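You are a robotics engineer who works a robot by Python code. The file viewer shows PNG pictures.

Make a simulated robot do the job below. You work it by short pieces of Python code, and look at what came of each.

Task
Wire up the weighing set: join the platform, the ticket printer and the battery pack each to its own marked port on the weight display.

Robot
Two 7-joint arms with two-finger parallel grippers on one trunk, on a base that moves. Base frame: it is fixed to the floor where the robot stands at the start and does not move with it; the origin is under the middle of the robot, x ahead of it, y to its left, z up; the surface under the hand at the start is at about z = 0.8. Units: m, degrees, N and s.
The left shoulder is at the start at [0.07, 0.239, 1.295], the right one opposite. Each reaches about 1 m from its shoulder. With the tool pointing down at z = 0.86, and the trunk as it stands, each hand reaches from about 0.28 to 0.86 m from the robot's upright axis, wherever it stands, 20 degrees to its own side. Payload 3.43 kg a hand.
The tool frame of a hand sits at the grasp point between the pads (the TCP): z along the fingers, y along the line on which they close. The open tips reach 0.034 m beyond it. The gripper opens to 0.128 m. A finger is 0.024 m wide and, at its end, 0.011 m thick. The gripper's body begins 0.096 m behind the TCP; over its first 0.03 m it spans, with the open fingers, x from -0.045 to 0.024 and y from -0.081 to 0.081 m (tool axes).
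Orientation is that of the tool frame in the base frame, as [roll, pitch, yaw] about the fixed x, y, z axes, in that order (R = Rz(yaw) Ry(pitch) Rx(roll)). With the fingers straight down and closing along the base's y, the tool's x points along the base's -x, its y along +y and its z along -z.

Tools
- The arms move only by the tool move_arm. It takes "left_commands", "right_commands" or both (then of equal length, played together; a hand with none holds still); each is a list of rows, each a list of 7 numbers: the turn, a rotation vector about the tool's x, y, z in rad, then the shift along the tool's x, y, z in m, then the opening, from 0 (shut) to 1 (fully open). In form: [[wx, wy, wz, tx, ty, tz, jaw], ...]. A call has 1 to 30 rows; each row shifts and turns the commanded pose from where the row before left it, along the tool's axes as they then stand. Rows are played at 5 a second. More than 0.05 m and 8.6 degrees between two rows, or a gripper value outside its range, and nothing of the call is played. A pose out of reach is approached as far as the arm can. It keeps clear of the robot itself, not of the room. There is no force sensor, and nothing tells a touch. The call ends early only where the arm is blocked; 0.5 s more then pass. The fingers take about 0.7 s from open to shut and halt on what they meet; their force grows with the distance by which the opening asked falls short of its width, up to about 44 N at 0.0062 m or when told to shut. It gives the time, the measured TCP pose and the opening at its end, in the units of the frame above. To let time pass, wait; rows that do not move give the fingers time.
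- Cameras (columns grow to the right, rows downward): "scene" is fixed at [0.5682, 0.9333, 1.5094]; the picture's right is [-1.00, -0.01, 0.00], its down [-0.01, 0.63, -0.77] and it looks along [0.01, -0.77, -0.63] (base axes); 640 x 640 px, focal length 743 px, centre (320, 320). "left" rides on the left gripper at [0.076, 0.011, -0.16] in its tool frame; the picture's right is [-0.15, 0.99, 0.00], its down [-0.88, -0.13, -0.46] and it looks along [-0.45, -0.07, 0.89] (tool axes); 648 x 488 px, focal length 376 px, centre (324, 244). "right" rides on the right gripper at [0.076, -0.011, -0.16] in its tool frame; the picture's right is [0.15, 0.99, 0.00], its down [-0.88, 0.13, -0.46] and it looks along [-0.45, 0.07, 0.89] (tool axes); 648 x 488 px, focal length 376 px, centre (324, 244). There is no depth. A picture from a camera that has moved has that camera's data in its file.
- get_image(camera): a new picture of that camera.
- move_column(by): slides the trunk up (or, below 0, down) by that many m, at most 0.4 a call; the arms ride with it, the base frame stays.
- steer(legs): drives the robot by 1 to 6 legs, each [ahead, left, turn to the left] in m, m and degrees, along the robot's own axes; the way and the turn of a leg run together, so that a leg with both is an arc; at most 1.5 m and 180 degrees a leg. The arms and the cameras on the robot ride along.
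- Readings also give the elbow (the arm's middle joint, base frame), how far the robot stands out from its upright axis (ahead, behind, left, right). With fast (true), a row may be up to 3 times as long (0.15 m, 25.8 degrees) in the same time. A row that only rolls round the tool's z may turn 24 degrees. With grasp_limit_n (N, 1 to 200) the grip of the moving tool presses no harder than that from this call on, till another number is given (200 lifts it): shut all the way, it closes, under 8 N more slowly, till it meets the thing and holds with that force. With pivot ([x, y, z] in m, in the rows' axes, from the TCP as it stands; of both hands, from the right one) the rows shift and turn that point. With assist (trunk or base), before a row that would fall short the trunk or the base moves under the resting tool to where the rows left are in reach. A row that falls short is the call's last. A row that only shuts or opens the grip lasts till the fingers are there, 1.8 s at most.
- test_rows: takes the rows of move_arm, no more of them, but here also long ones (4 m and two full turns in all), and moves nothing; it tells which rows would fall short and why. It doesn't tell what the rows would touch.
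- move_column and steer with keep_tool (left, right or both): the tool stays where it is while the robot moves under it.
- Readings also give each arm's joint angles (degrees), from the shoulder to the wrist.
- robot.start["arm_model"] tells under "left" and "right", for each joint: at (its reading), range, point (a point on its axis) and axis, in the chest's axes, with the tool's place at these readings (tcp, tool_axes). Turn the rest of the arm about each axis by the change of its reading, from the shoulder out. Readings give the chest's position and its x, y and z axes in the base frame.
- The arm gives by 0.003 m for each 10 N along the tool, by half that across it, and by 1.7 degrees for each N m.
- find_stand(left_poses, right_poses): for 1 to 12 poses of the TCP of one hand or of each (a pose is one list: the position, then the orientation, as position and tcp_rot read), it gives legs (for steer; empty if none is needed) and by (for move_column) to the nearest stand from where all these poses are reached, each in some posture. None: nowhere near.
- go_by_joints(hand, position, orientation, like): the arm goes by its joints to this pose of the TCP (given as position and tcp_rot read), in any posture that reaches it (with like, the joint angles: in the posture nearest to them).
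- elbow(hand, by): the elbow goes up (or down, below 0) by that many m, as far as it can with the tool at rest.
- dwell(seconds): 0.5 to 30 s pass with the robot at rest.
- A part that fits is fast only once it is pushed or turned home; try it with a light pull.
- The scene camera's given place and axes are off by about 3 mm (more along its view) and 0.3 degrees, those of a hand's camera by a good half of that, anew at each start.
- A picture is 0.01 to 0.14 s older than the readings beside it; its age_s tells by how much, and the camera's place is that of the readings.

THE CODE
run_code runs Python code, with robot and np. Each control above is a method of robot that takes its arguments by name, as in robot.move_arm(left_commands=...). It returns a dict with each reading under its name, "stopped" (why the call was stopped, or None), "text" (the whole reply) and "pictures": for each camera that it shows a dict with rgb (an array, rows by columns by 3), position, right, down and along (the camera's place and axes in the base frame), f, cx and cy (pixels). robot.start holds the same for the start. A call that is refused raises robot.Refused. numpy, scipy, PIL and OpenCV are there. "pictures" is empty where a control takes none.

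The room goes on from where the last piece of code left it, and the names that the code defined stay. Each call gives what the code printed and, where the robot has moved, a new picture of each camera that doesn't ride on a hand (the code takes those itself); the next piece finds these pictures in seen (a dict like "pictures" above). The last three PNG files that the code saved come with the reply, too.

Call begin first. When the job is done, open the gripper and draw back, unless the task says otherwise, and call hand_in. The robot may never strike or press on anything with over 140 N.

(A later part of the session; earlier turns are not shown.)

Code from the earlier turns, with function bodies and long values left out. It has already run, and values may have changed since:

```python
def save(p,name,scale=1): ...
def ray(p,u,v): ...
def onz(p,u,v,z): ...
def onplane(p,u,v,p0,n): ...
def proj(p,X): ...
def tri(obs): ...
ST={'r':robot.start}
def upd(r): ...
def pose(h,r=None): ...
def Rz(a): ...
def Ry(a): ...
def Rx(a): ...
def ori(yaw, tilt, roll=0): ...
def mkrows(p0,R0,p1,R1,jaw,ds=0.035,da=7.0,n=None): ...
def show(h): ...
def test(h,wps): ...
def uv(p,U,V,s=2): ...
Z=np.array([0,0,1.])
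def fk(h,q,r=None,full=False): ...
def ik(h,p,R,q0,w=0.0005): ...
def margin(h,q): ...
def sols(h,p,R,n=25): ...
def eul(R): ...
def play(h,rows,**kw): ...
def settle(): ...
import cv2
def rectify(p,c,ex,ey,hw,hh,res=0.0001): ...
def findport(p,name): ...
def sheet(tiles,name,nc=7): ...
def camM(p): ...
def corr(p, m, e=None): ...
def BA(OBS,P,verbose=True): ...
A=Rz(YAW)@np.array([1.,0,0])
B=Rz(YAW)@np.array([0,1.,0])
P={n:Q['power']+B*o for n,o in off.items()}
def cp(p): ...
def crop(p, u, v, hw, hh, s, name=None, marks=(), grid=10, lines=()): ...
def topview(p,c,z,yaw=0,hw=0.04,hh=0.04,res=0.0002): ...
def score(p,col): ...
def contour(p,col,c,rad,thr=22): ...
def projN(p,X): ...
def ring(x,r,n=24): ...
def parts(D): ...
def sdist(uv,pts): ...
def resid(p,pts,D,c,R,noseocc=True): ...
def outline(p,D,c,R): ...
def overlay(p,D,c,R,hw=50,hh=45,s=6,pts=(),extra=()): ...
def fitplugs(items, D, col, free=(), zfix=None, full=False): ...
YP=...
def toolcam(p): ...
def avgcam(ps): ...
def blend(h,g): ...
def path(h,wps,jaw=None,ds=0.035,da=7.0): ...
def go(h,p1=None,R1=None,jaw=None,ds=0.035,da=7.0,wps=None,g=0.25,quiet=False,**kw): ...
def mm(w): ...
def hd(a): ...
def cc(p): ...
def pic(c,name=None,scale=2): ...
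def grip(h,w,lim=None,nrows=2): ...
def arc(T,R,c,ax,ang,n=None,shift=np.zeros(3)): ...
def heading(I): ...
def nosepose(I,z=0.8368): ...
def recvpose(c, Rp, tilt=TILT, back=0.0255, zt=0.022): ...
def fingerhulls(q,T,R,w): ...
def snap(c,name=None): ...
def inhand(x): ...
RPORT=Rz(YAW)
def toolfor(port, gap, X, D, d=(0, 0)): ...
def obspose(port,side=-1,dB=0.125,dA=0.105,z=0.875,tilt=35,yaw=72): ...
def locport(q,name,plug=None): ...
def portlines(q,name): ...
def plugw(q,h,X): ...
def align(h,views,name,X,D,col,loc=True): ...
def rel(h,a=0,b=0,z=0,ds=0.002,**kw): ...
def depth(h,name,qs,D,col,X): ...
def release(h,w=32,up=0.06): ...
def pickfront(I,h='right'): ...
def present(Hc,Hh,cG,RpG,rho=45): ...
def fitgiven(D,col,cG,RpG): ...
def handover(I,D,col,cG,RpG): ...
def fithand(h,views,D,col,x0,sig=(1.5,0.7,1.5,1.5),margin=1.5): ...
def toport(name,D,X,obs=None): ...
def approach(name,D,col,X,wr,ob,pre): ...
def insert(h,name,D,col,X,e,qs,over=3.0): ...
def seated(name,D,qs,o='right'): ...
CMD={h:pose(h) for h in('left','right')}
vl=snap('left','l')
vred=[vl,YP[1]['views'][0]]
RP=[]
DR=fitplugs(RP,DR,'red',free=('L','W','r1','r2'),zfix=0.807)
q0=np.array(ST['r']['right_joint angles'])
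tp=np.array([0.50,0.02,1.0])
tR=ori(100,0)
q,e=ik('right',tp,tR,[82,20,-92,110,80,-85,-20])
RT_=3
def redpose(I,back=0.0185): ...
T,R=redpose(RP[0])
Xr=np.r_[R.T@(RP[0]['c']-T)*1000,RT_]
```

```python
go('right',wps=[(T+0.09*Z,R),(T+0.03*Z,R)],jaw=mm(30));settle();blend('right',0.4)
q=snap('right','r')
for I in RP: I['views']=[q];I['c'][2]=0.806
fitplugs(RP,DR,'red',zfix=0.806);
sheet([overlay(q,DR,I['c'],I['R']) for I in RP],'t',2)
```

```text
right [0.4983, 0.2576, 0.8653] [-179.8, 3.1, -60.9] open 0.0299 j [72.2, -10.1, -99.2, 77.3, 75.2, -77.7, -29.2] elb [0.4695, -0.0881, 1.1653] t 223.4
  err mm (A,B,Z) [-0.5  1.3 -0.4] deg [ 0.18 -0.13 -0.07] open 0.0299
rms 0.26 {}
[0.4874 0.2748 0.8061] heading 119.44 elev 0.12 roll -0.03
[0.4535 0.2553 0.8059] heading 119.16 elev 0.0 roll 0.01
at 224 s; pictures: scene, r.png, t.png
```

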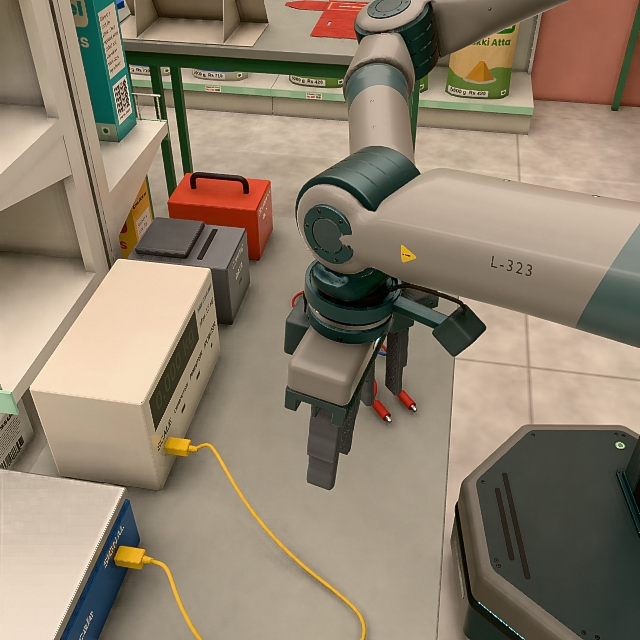

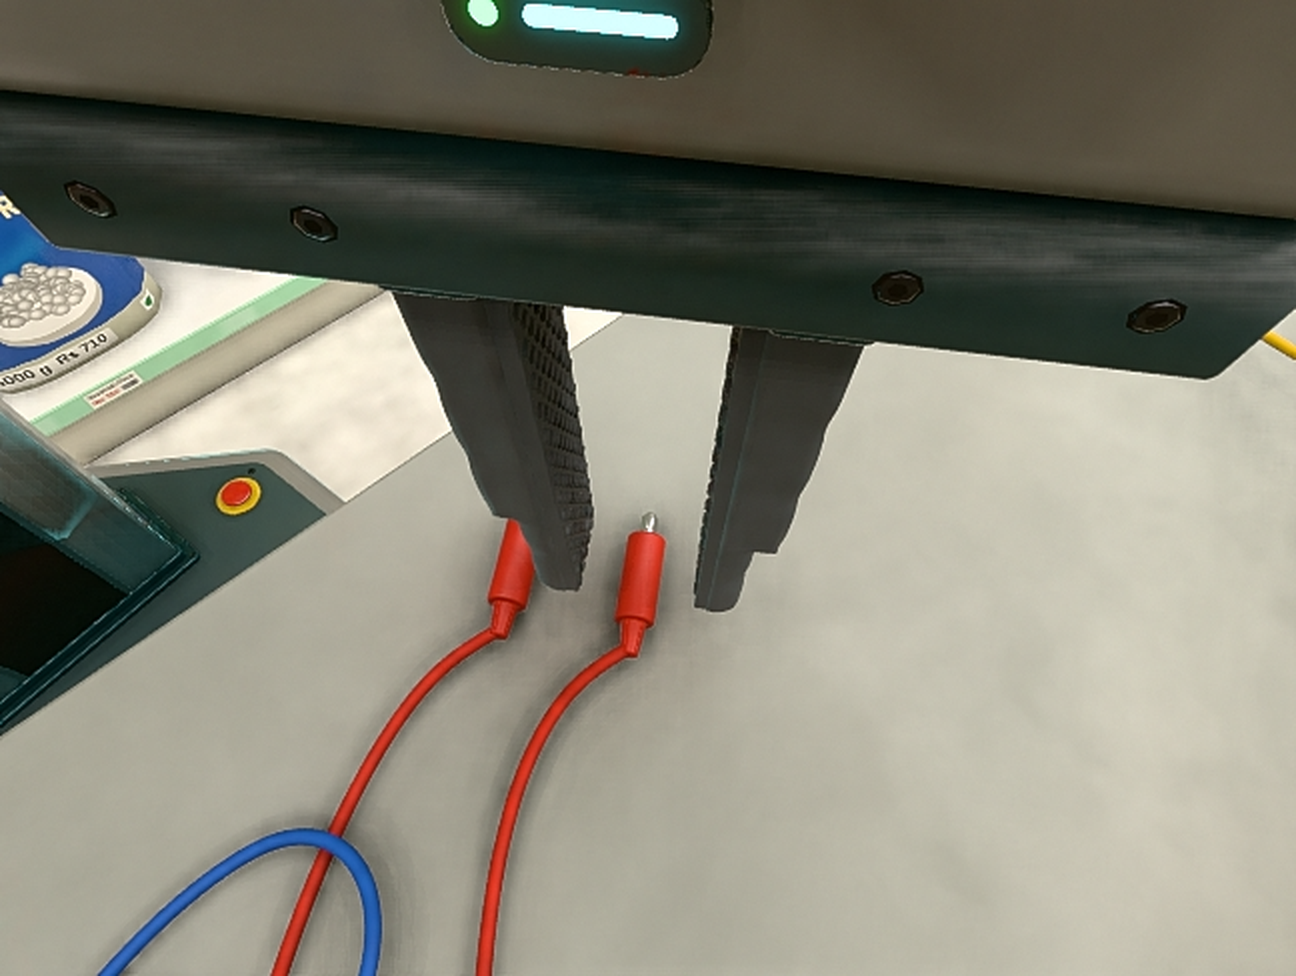

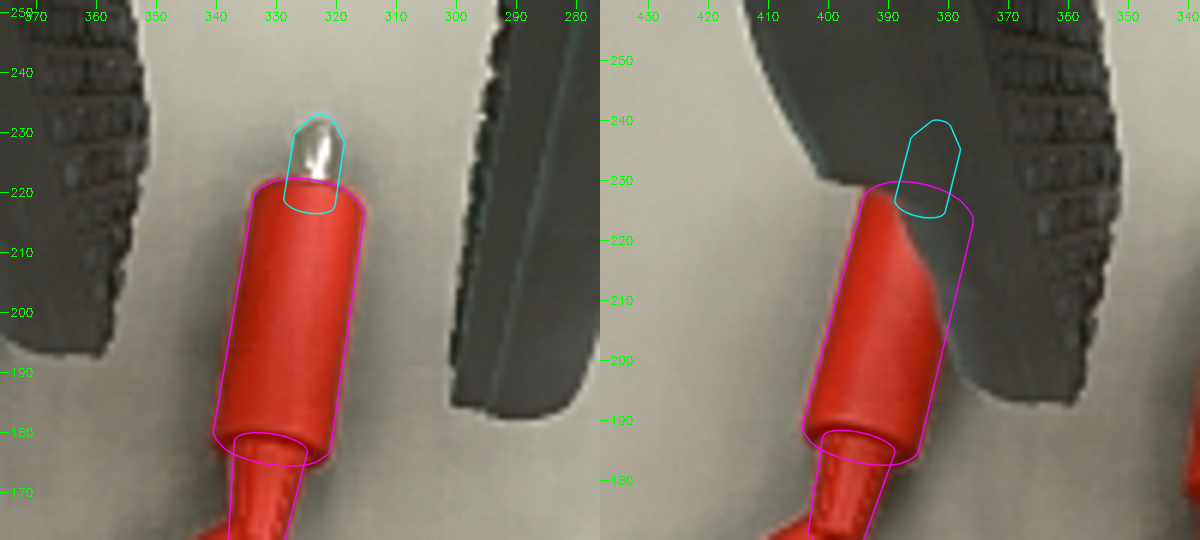

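```python
T,R=redpose(RP[0]);Xr=np.r_[R.T@(RP[0]['c']-T)*1000,RT_];print(Xr)
go('right',wps=[(T+0.02*Z,R),(T,R)],ds=0.006)
grip('right',0,20);grip('right',0,200)
v0=snap('right')
go('right',T+0.035*Z,ds=0.006);settle()
v1=snap('right','r')
XH=fithand('right',[v1],DR,'red',Xr,sig=(1.5,0.7,0.5,1.0))
```

```text
[-18.4651   0.      30.6498   3.    ]
right [0.4985, 0.2566, 0.8354] [-179.9, 3.1, -60.6] open 0.0299 j [69.7, -10.6, -100.5, 74.6, 73.6, -76.0, -31.0] elb [0.4631, -0.083, 1.1488] t 225.5
  err mm (A,B,Z) [ 1.4 -0.5 -0.3] deg [ 0.14 -0.04 -0.04] open 0.0299
opening 0.0113
opening 0.011
right [0.4987, 0.2565, 0.87] [-180.0, 3.1, -60.7] open 0.011 j [72.7, -10.1, -99.2, 77.7, 75.8, -77.9, -29.3] elb [0.4709, -0.0904, 1.1748] t 230.8
  err mm (A,B,Z) [ 1.6 -0.6 -0.7] deg [ 0.05  0.06 -0.13] open 0.011
inhand [-19.77  -0.18  30.61   3.04   0.     0.  ] rms 0.28 [44] sd [0.33 0.11 0.49 0.99 1.5  1.5 ]
at 231 s; pictures: scene, r.png, h.png
```

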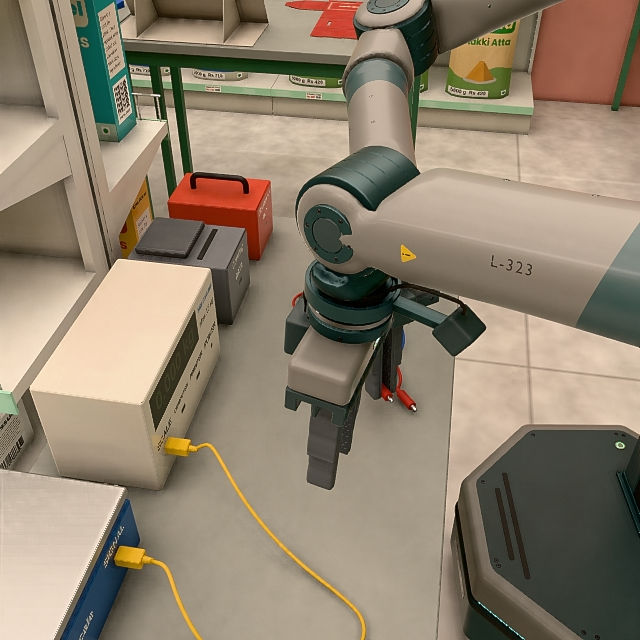

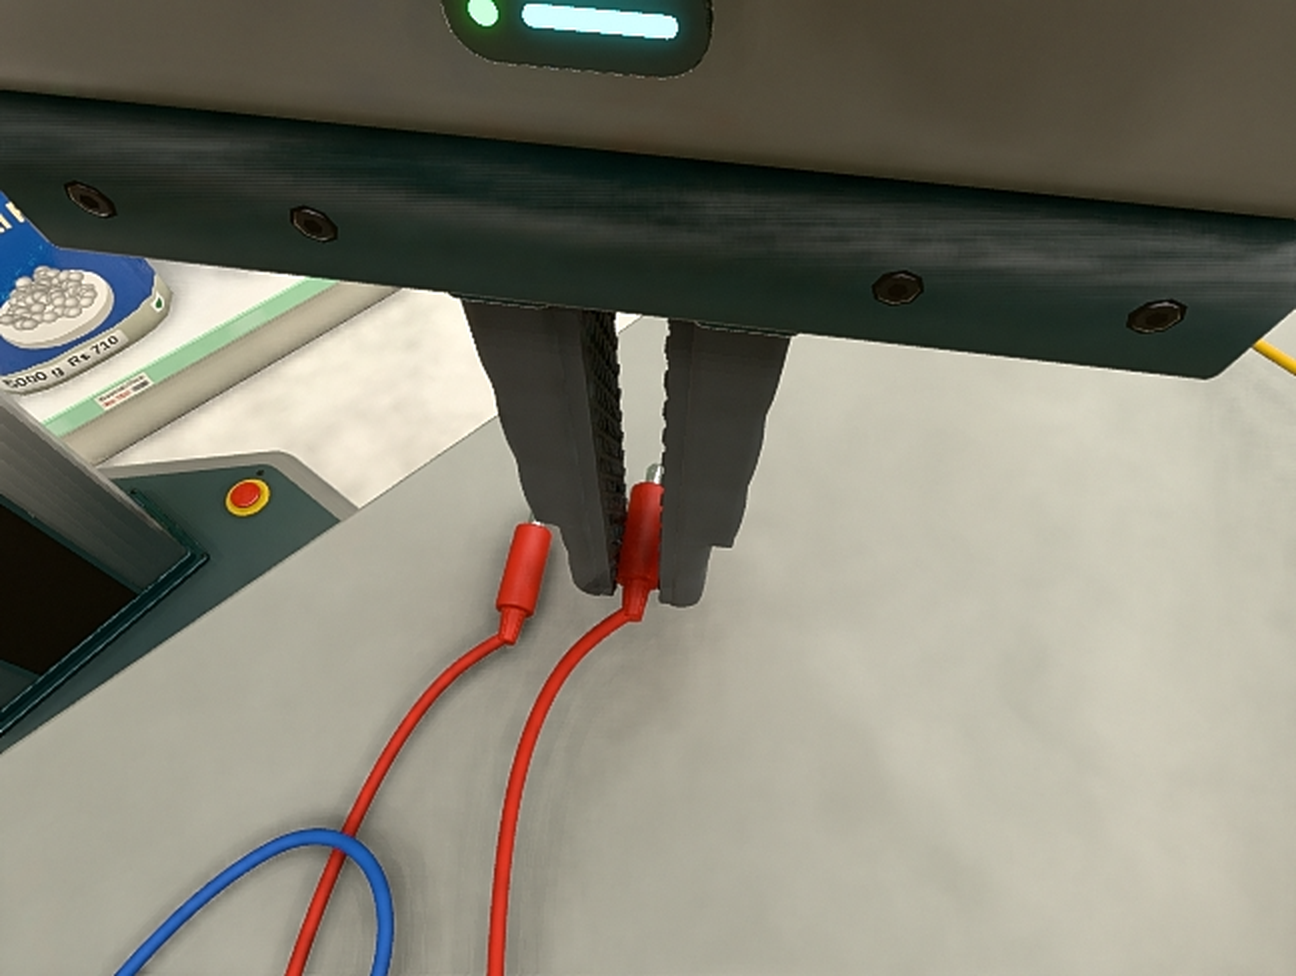

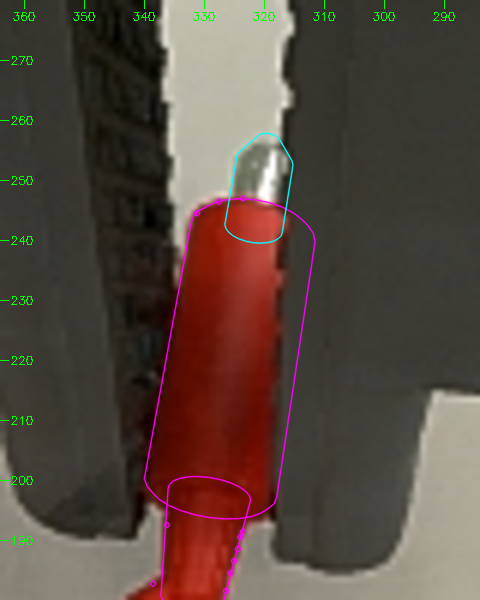

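```python
go('right',wps=[([0.58,0.23,0.88],ori(85,3)),([0.635,0.15,0.885],ori(45,3)),([0.645,0.05,0.885],ori(5,3))],ds=0.015,da=5)
go('left',[0.53,0.33,1.02],ori(-60,10),jaw=1.0)
vl=snap('left','l');v1=snap('right','r')
```

```text
right [0.6457, 0.049, 0.8852] [-179.8, 2.9, -175.1] open 0.011 j [71.6, 12.1, -88.5, 80.4, 69.6, -83.5, 64.1] elb [0.4803, -0.252, 1.1612] t 236.5
  err mm (A,B,Z) [ 0.9 -0.9  0.2] deg [-0.21  0.08 -0.11] open 0.011
left [0.5301, 0.33, 1.0171] [-179.8, 9.7, 120.4] open 0.1276 j [91.6, 60.1, -100.6, 121.0, 85.5, -71.8, 1.6] elb [0.3191, 0.6401, 1.3049] t 239.2
  err mm (A,B,Z) [ 0.1  0.  -2.9] deg [0.16 0.32 0.37] open 0.1276
at 239 s; pictures: scene, l.png, r.png
```

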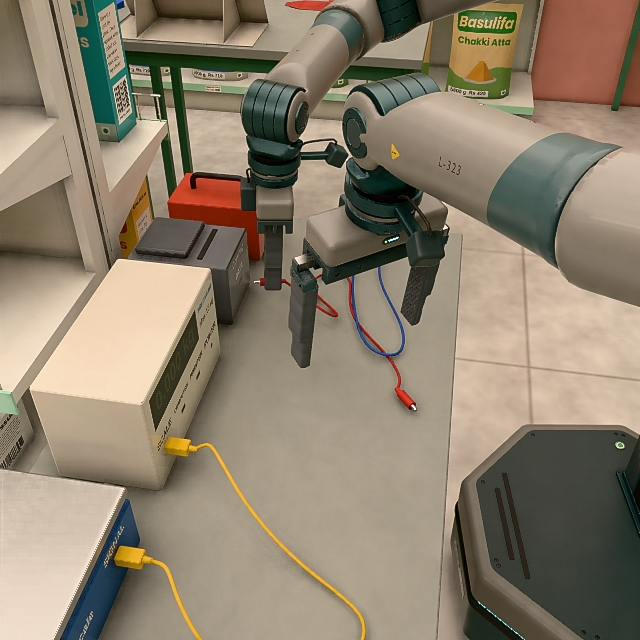

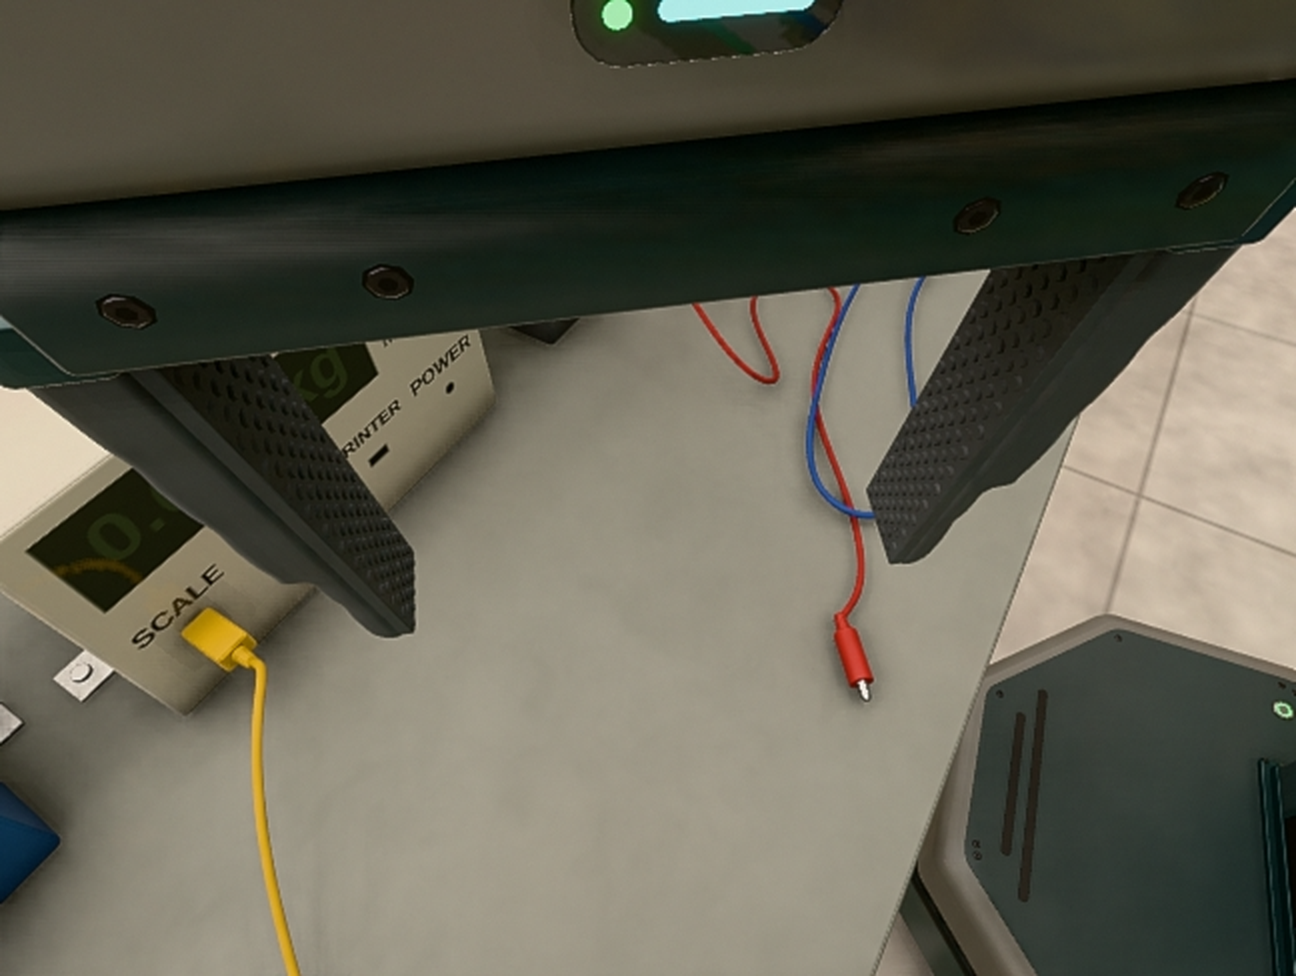

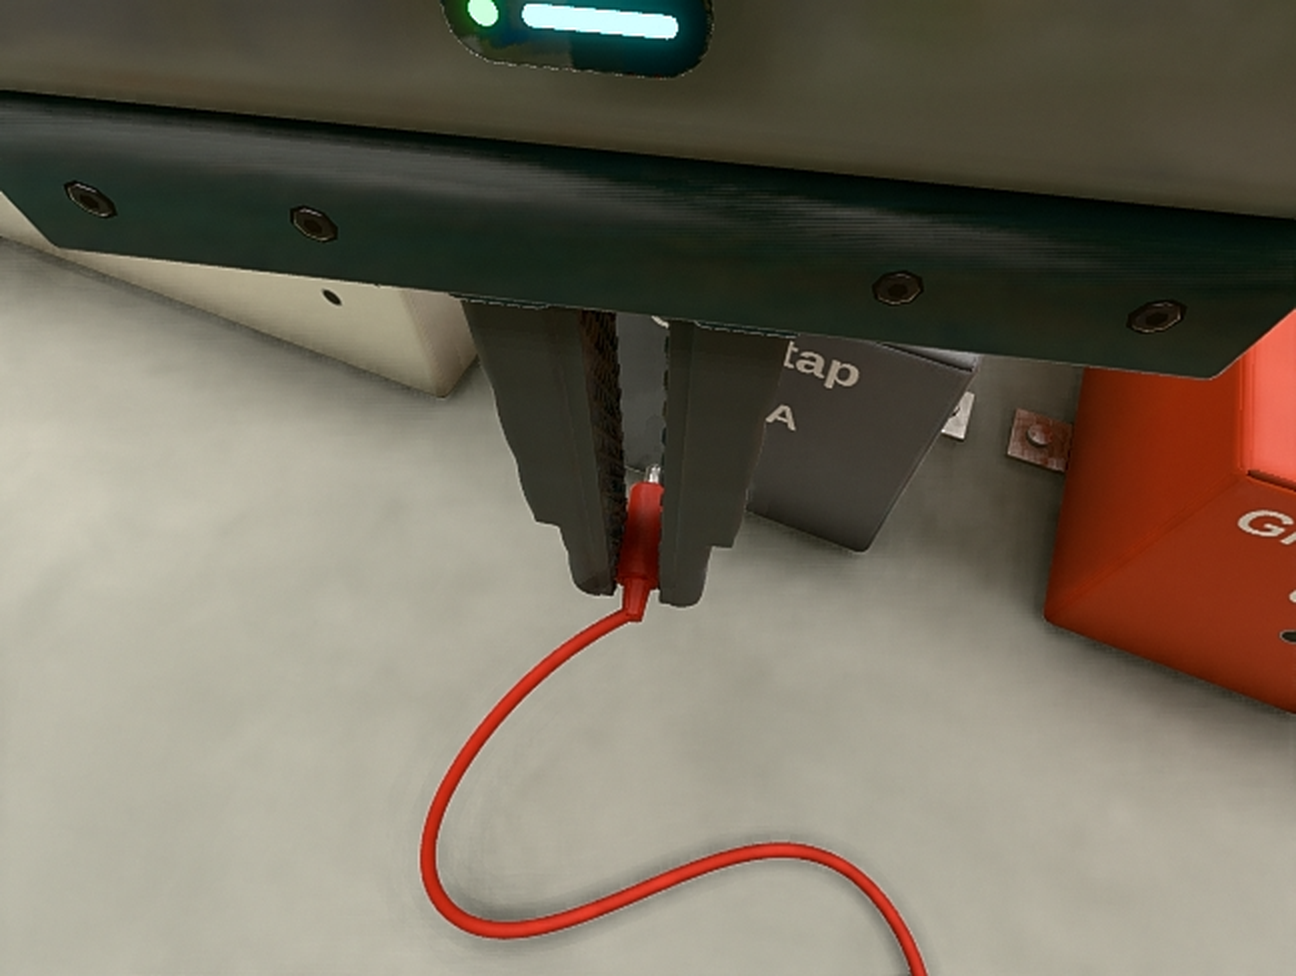

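```python
pre=toolfor('out',0.03,XH,DR)
ob=obspose('out',side=1,dA=0.112)
wl=[(ob[0]+0.08*B+0.07*Z-0.02*A,ob[1]),ob]
test('left',wl)
go('right',wps=[(pre[0]+0.01*Z+0.08*B,pre[1]),pre],ds=0.012,da=4)
go('left',wps=wl,jaw=0,ds=0.025)
go('right',*toolfor('out',0.014,XH,DR,d=(-0.003,0)),ds=0.005);settle();blend('left',0.3);blend('right',0.3)
vl=snap('left','l');vr=snap('right','r')
```

```text
every row is in reach
right [0.6109, -0.1209, 0.8746] [179.9, 3.0, 170.4] open 0.011 j [68.2, 33.9, -86.5, 98.0, 67.8, -83.0, 74.5] elb [0.4239, -0.4073, 1.1599] t 242.7
  err mm (A,B,Z) [ 0.4 -0.9  0.3] deg [0.11 0.03 0.09] open 0.011
left [0.5819, 0.0116, 0.8737] [180.0, 34.8, 98.1] open 0.0003 j [70.5, 27.4, -98.1, 99.2, 74.5, -42.0, -8.8] elb [0.444, 0.4521, 1.1607] t 247.2
  err mm (A,B,Z) [ 0.2 -0.  -1.3] deg [ 0.2   0.03 -0.22] open 0.0003
right [0.6258, -0.1279, 0.8736] [179.9, 3.0, 170.3] open 0.011 j [68.8, 33.5, -86.7, 94.9, 68.5, -82.1, 72.1] elb [0.4229, -0.4029, 1.1646] t 248.9
  err mm (A,B,Z) [ 0.2 -2.3 -0.7] deg [ 0.11  0.03 -0.01] open 0.011
at 249 s; pictures: scene, l.png, r.png
```

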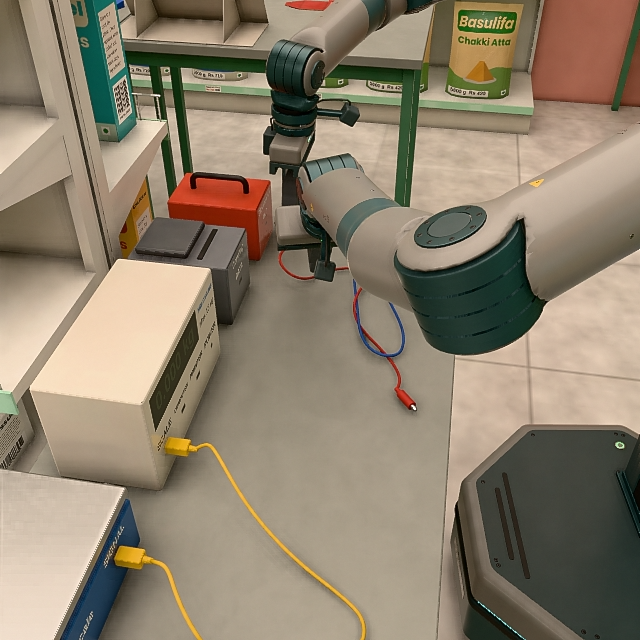

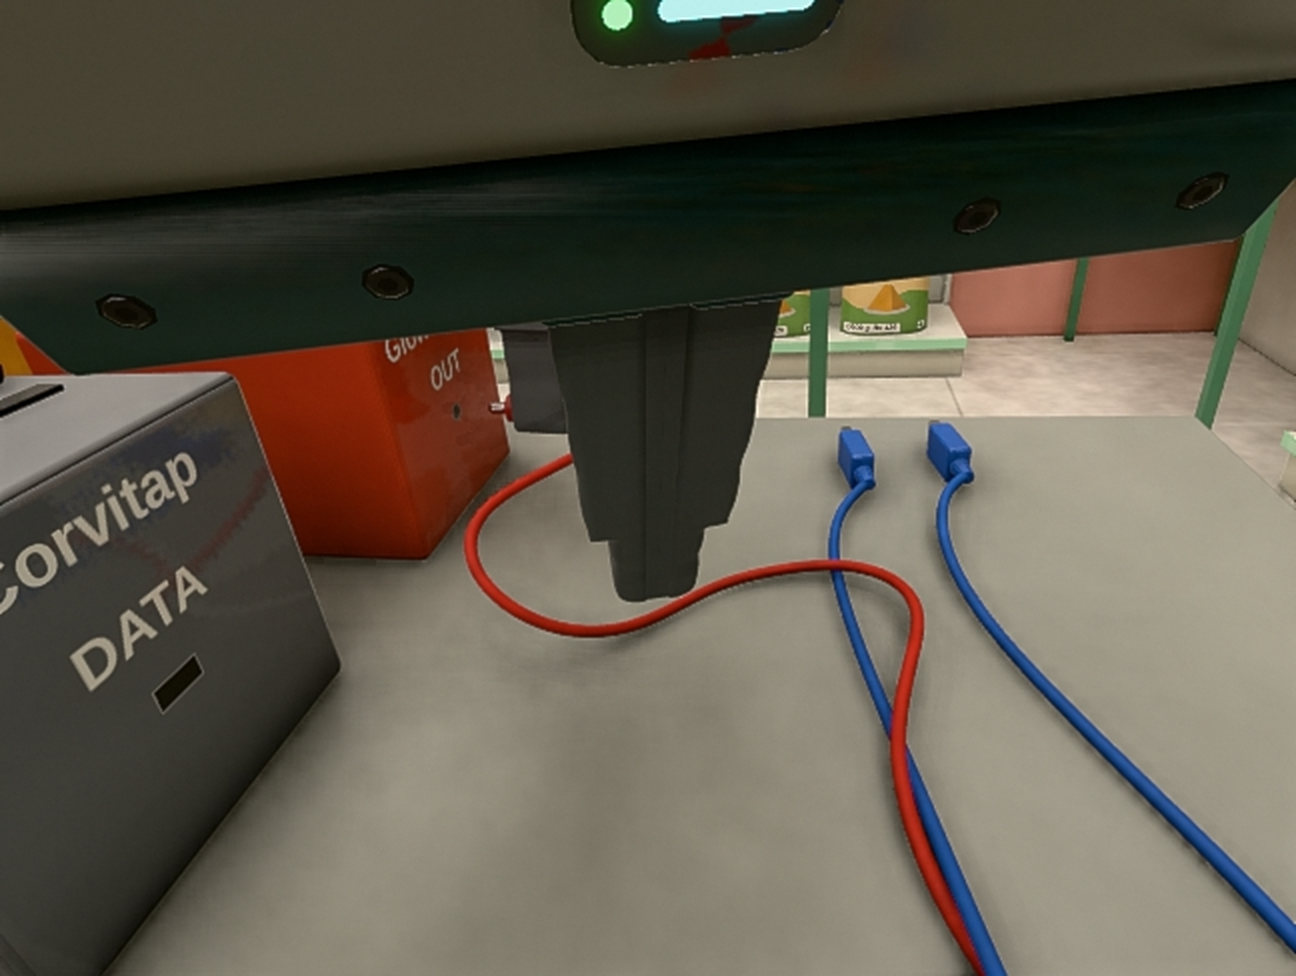

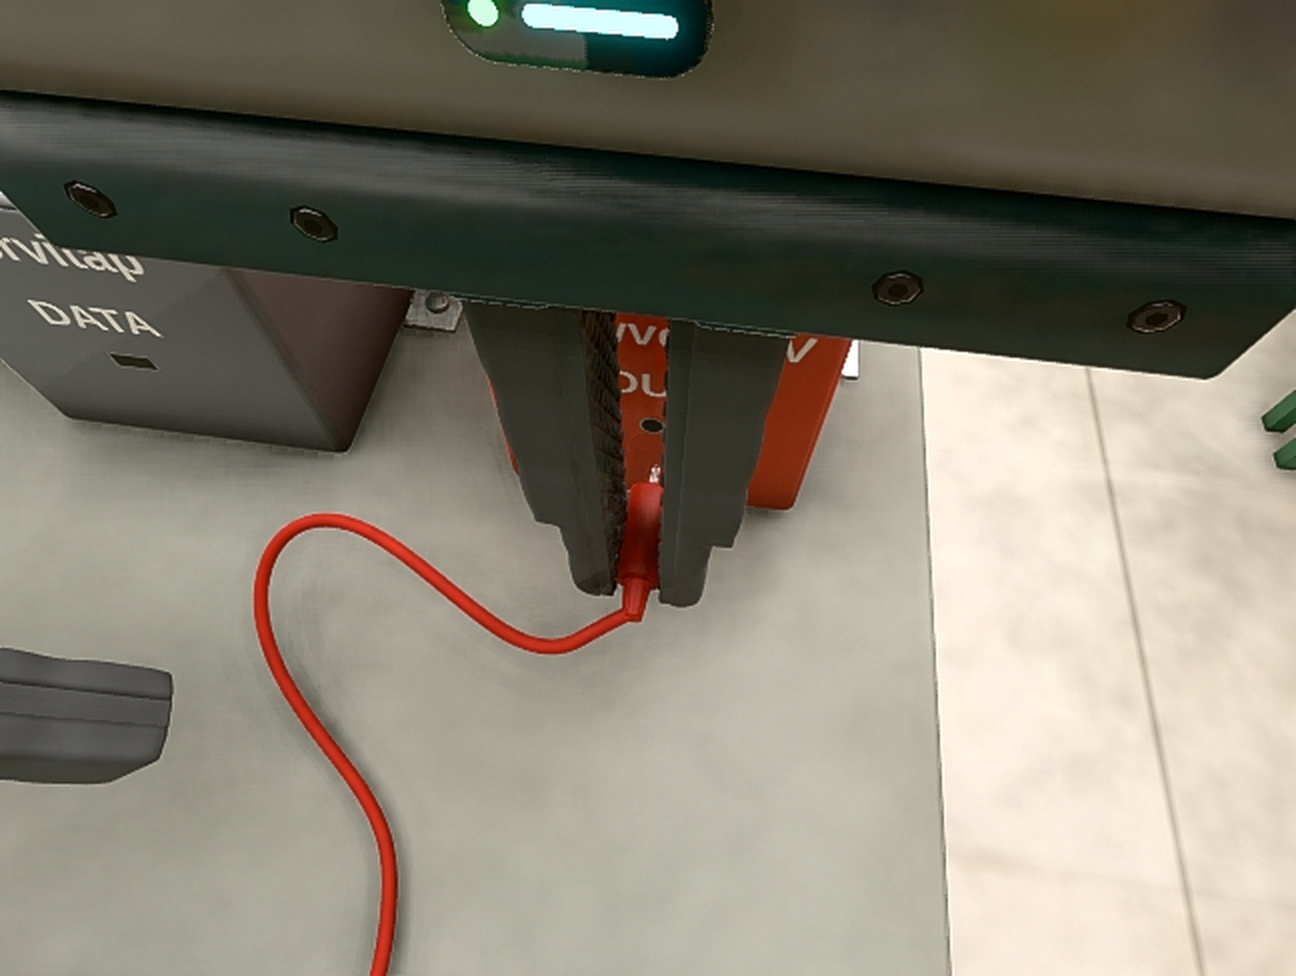

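```python
def look(h,views,name,X,D,d=(0,0,0),s=13,hw=24,qs=None):
    c0,R0=plugw(views[0],h,X);M=np.array([A,B,Z]).T
    qs=qs or [locport(q,name,(D,c0,R0)) for q in views]
    own=[q for q in qs if q['cam']==h][0];ownraw=[q for q in views if q['cam']==h][0]
    # shift that keeps the plug's pixel place in its own camera, plus s along that ray
    u=proj(ownraw,c0);o,r=ray(own,*u);c=o+r*((c0-o)@r+d[0]*1e-3)
    tip=c+R0[:,0]*D['nl']*1e-3;e=M.T@(tip-P[name])*1000;print('tip (A,B,Z)',e.round(2),'ray',(M.T@r).round(2))
    tl=[];t2=[]
    for q in qs:
        u=(proj(q,tip)+proj(q,P[name]))/2;u=u*0.6+proj(q,c)*0.4
        tl.append(crop(q,u[0],u[1],hw,hw,s,grid=0,lines=outline(q,D,c,R0)+portlines(q,name)));t2.append(crop(q,u[0],u[1],hw,hw,s,grid=0))
    sheet(tl+t2,'t',len(tl));return e,qs
e,qs=look('right',[vr,vl],'out',XH,DR,s=11)
```

```text
right out ncc 0.99 shift px [-0.74 -2.11]
left out ncc 0.95 shift px [-0.23  1.77]
tip (A,B,Z) [-13.01  -3.42   0.43] ray [ 0.5   0.06 -0.86]
at 249 s; pictures: t.png
```

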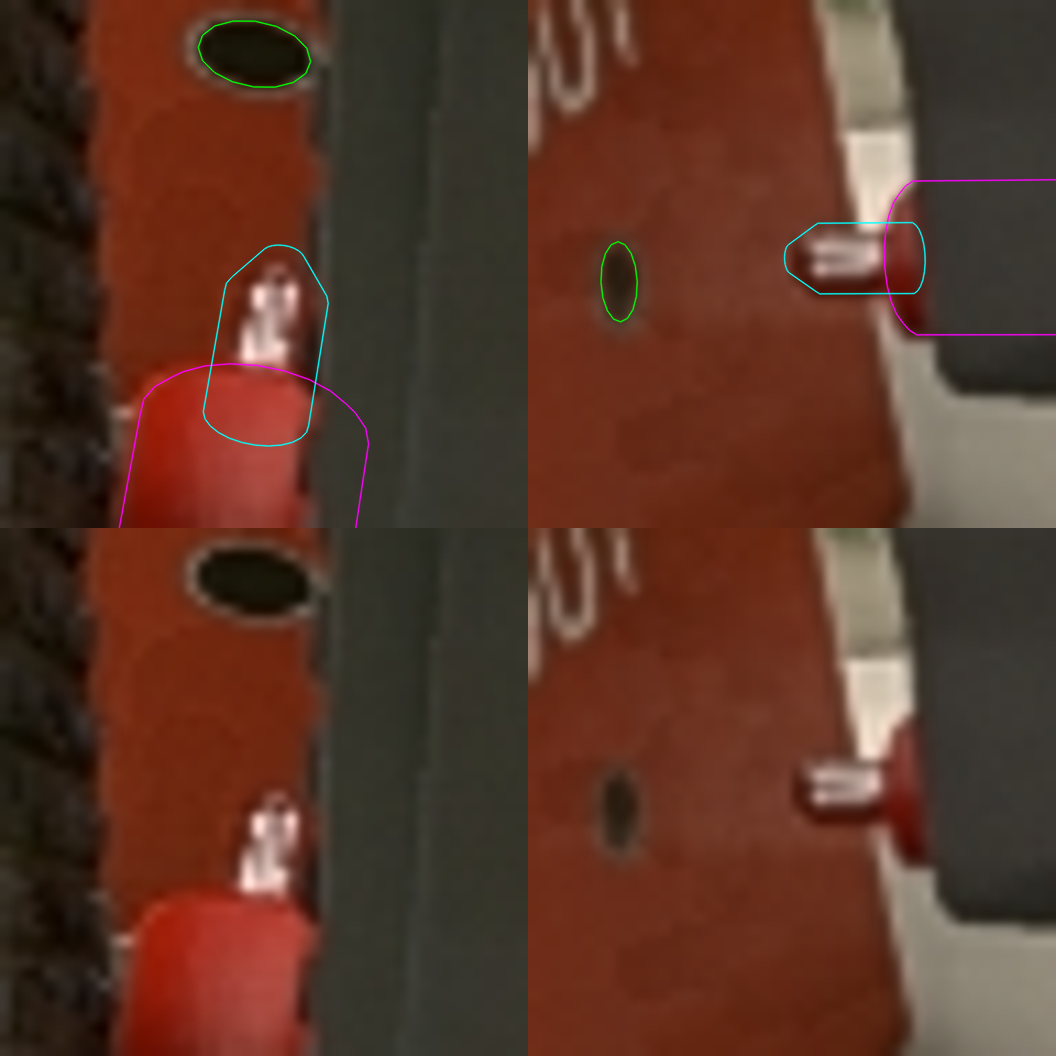

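```python
rel('right',8,3.4,0,ds=0.002);settle()
vl=snap('left');vr=snap('right')
def keepshift(v,qs):
    q0=[x for x in qs if x['cam']==v['cam']][0];q=dict(v);q['cx'],q['cy']=q0['cx'],q0['cy'];return q
c0,R0=plugw(vr,'right',XH)
q2=[keepshift(vr,qs),locport(vl,'out',(DR,c0,R0))]
e2,_=look('right',[vr,vl],'out',XH,DR,d=(0.4,),s=11,qs=q2)
```

```text
err mm (A,B,Z) [ 1.1  0.3 -0.3] deg [-0.01  0.03 -0.01] open 0.011
left out ncc 0.94 shift px [-0.24  1.6 ]
tip (A,B,Z) [-4.81  0.01  0.09] ray [ 0.5   0.06 -0.86]
at 251 s; pictures: scene, t.png
```

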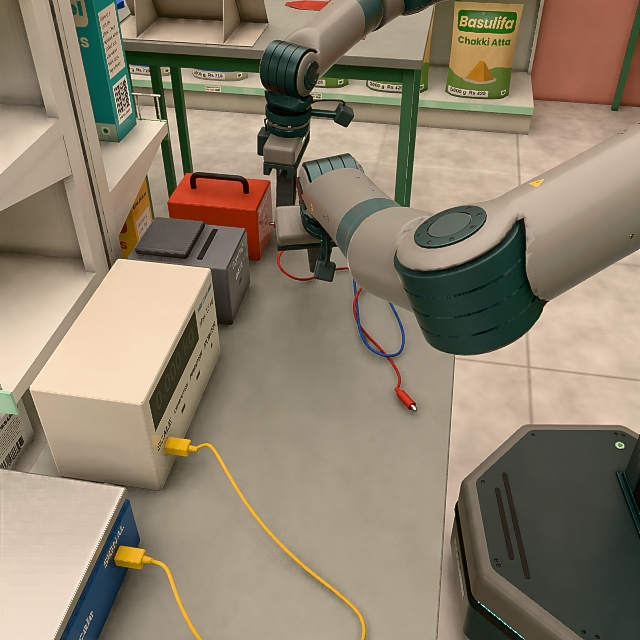

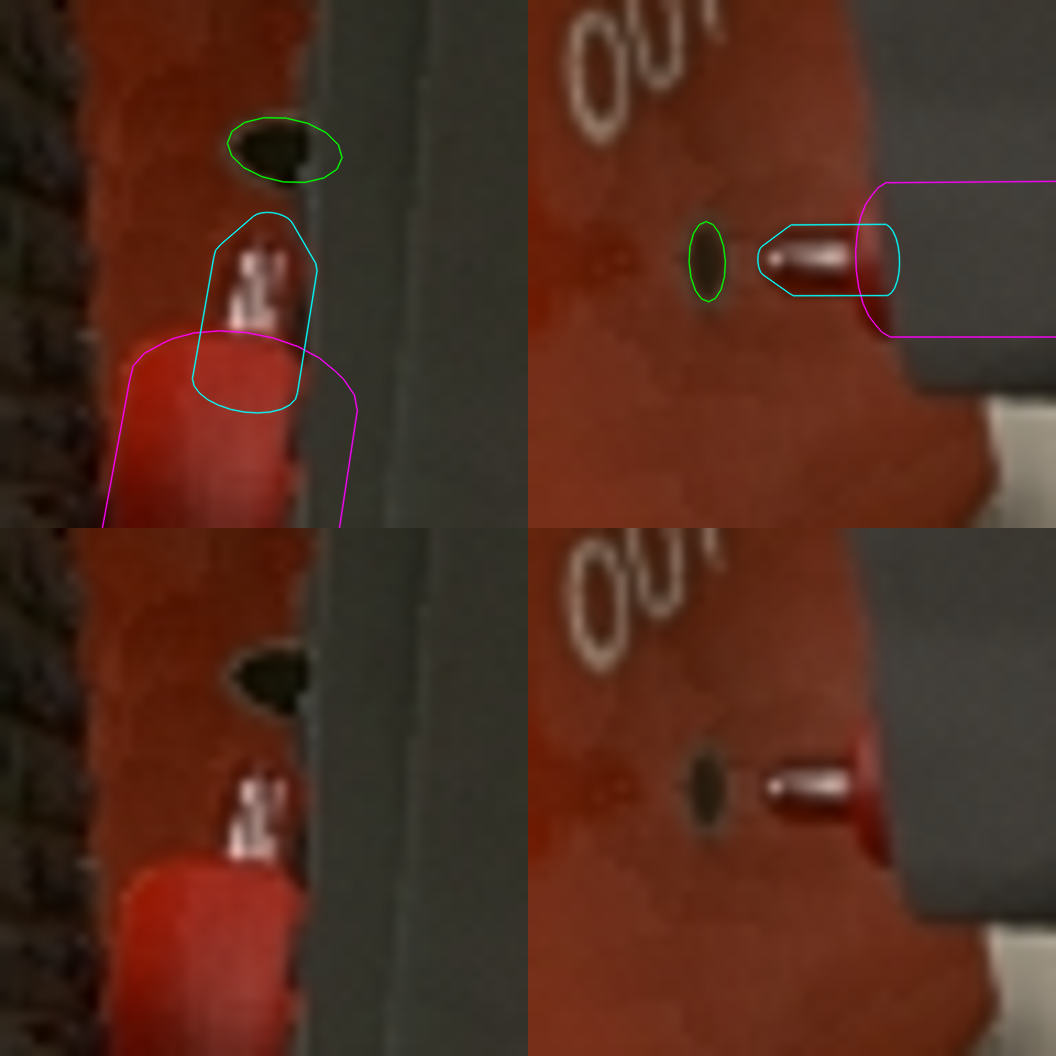

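```python
def pushlook(h,name,D,X,qs,steps,k0):
    o='left' if h=='right' else 'right';tl=[];k=k0
    for s in steps:
        rel(h,s,ds=0.001);settle();k+=s
        vo=keepshift(snap(o),qs);vs=snap(h)
        u=proj(vo,P[name]-A*0.008)
        a=crop(vo,u[0],u[1],26,26,8,grid=0,lines=portlines(vo,name)+[l for l in outline(vo,D,P[name]+A*k*1e-3,RPORT) if l[2]==(255,0,255)])
        cv2.putText(a,'cmd %.1f'%k,(5,20),0,0.6,(255,255,255))
        u=proj(vs,plugw(vs,h,X)[0]);b=crop(vs,u[0],u[1]+8,26,26,8,grid=0);tl.append(np.vstack([a,b]))
    sheet(tl,'t',len(tl));return k
kc=pushlook('right','out',DR,XH,q2,(8,3.5),-14.8)
```

```text
err mm (A,B,Z) [-1.4 -0.1  0.2] deg [-0.01  0.03 -0.01] open 0.011
  err mm (A,B,Z) [-2.6 -0.3 -0. ] deg [-0.08  0.24 -0.22] open 0.011
at 255 s; pictures: scene, t.png
```

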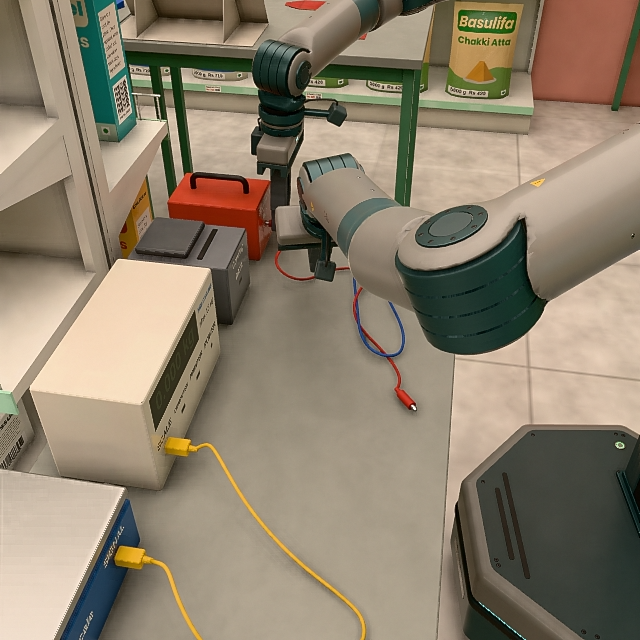

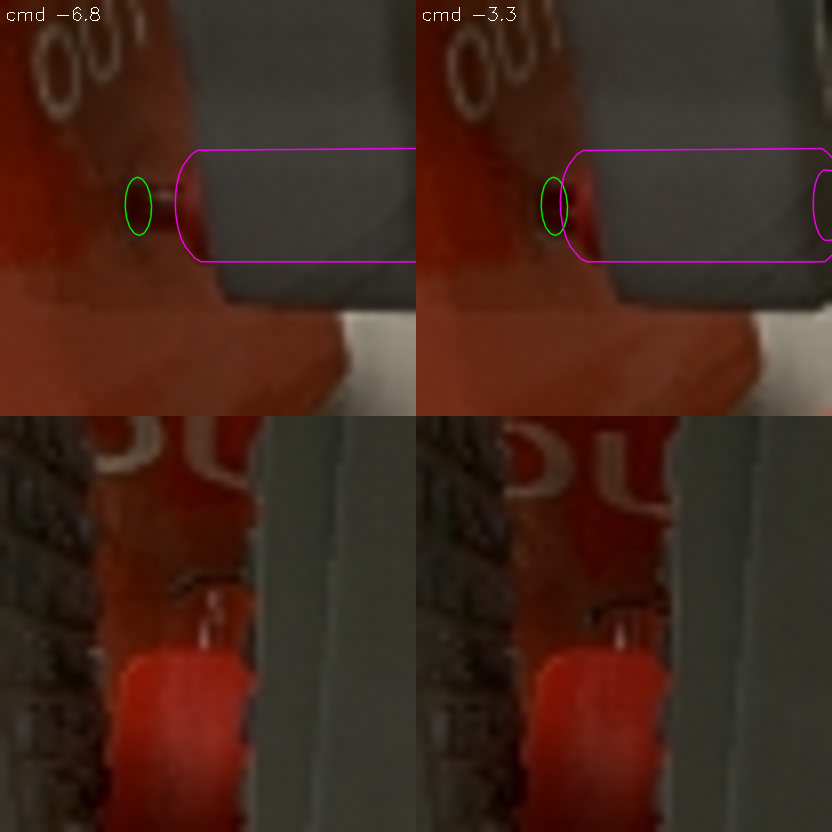

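```python
kc=pushlook('right','out',DR,XH,q2,(2.5,2,1.8,1.5),kc)
```

```text
err mm (A,B,Z) [-2.8  0.3  1.6] deg [-0.04  0.44 -0.12] open 0.011
  err mm (A,B,Z) [-5.2  0.2  0.4] deg [-0.01  0.63 -0.02] open 0.011
  err mm (A,B,Z) [-3.4  0.1  0.9] deg [-0.04  0.44 -0.22] open 0.011
  err mm (A,B,Z) [-3.8 -0.4 -0. ] deg [-0.03  0.54 -0.12] open 0.011
at 260 s; pictures: scene, t.png
```

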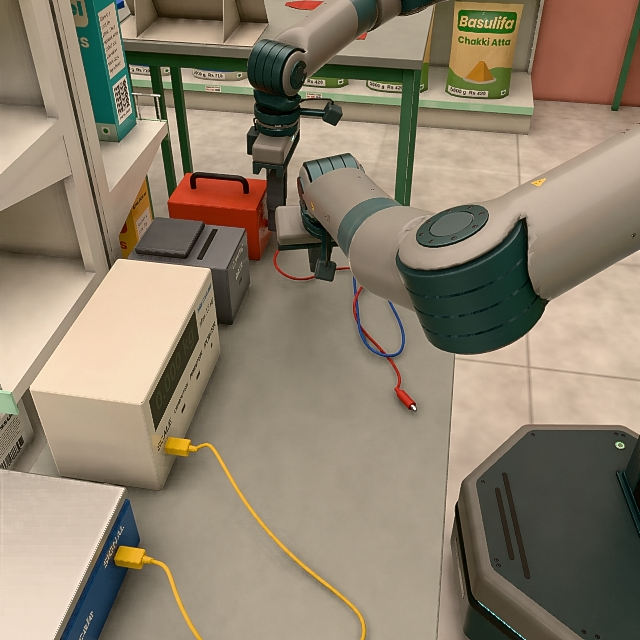

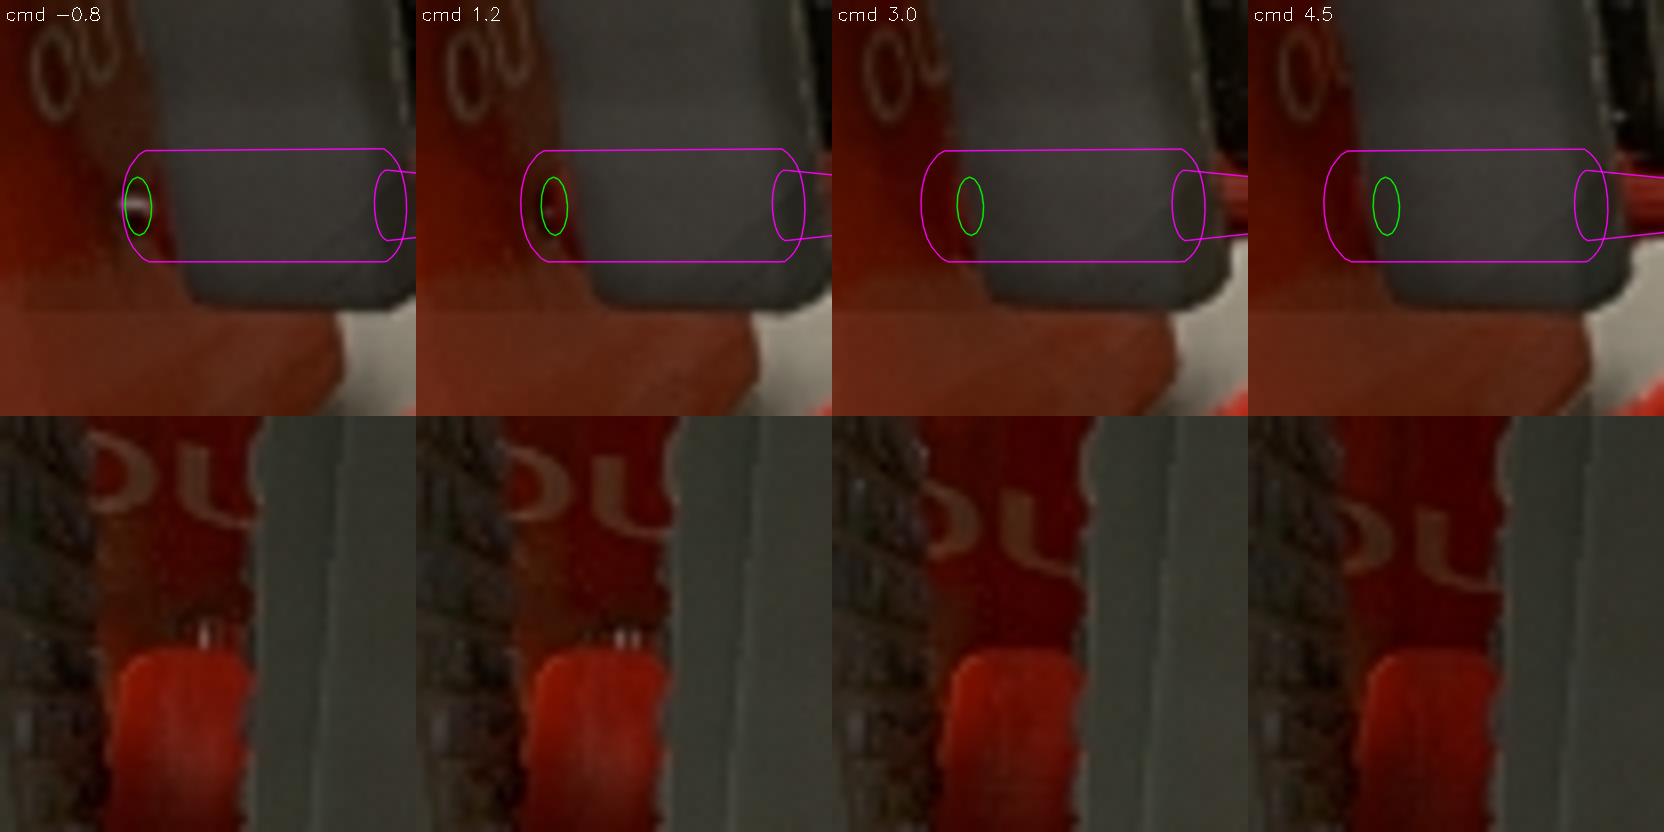

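```python
kc=pushlook('right','out',DR,XH,q2,(1.2,1.0,-5.0,-1.2),kc)
```

```text
err mm (A,B,Z) [-5.  -0.4 -0. ] deg [-0.11  0.65 -0.12] open 0.011
  err mm (A,B,Z) [-5.9 -0.4  0.1] deg [-0.19  0.77 -0.03] open 0.011
  err mm (A,B,Z) [-1.1 -0.5 -0.1] deg [-0.16  0.35 -0.02] open 0.011
  err mm (A,B,Z) [ 0.  -0.4 -0.1] deg [-0.08  0.24 -0.02] open 0.011
at 265 s; pictures: scene, t.png
```

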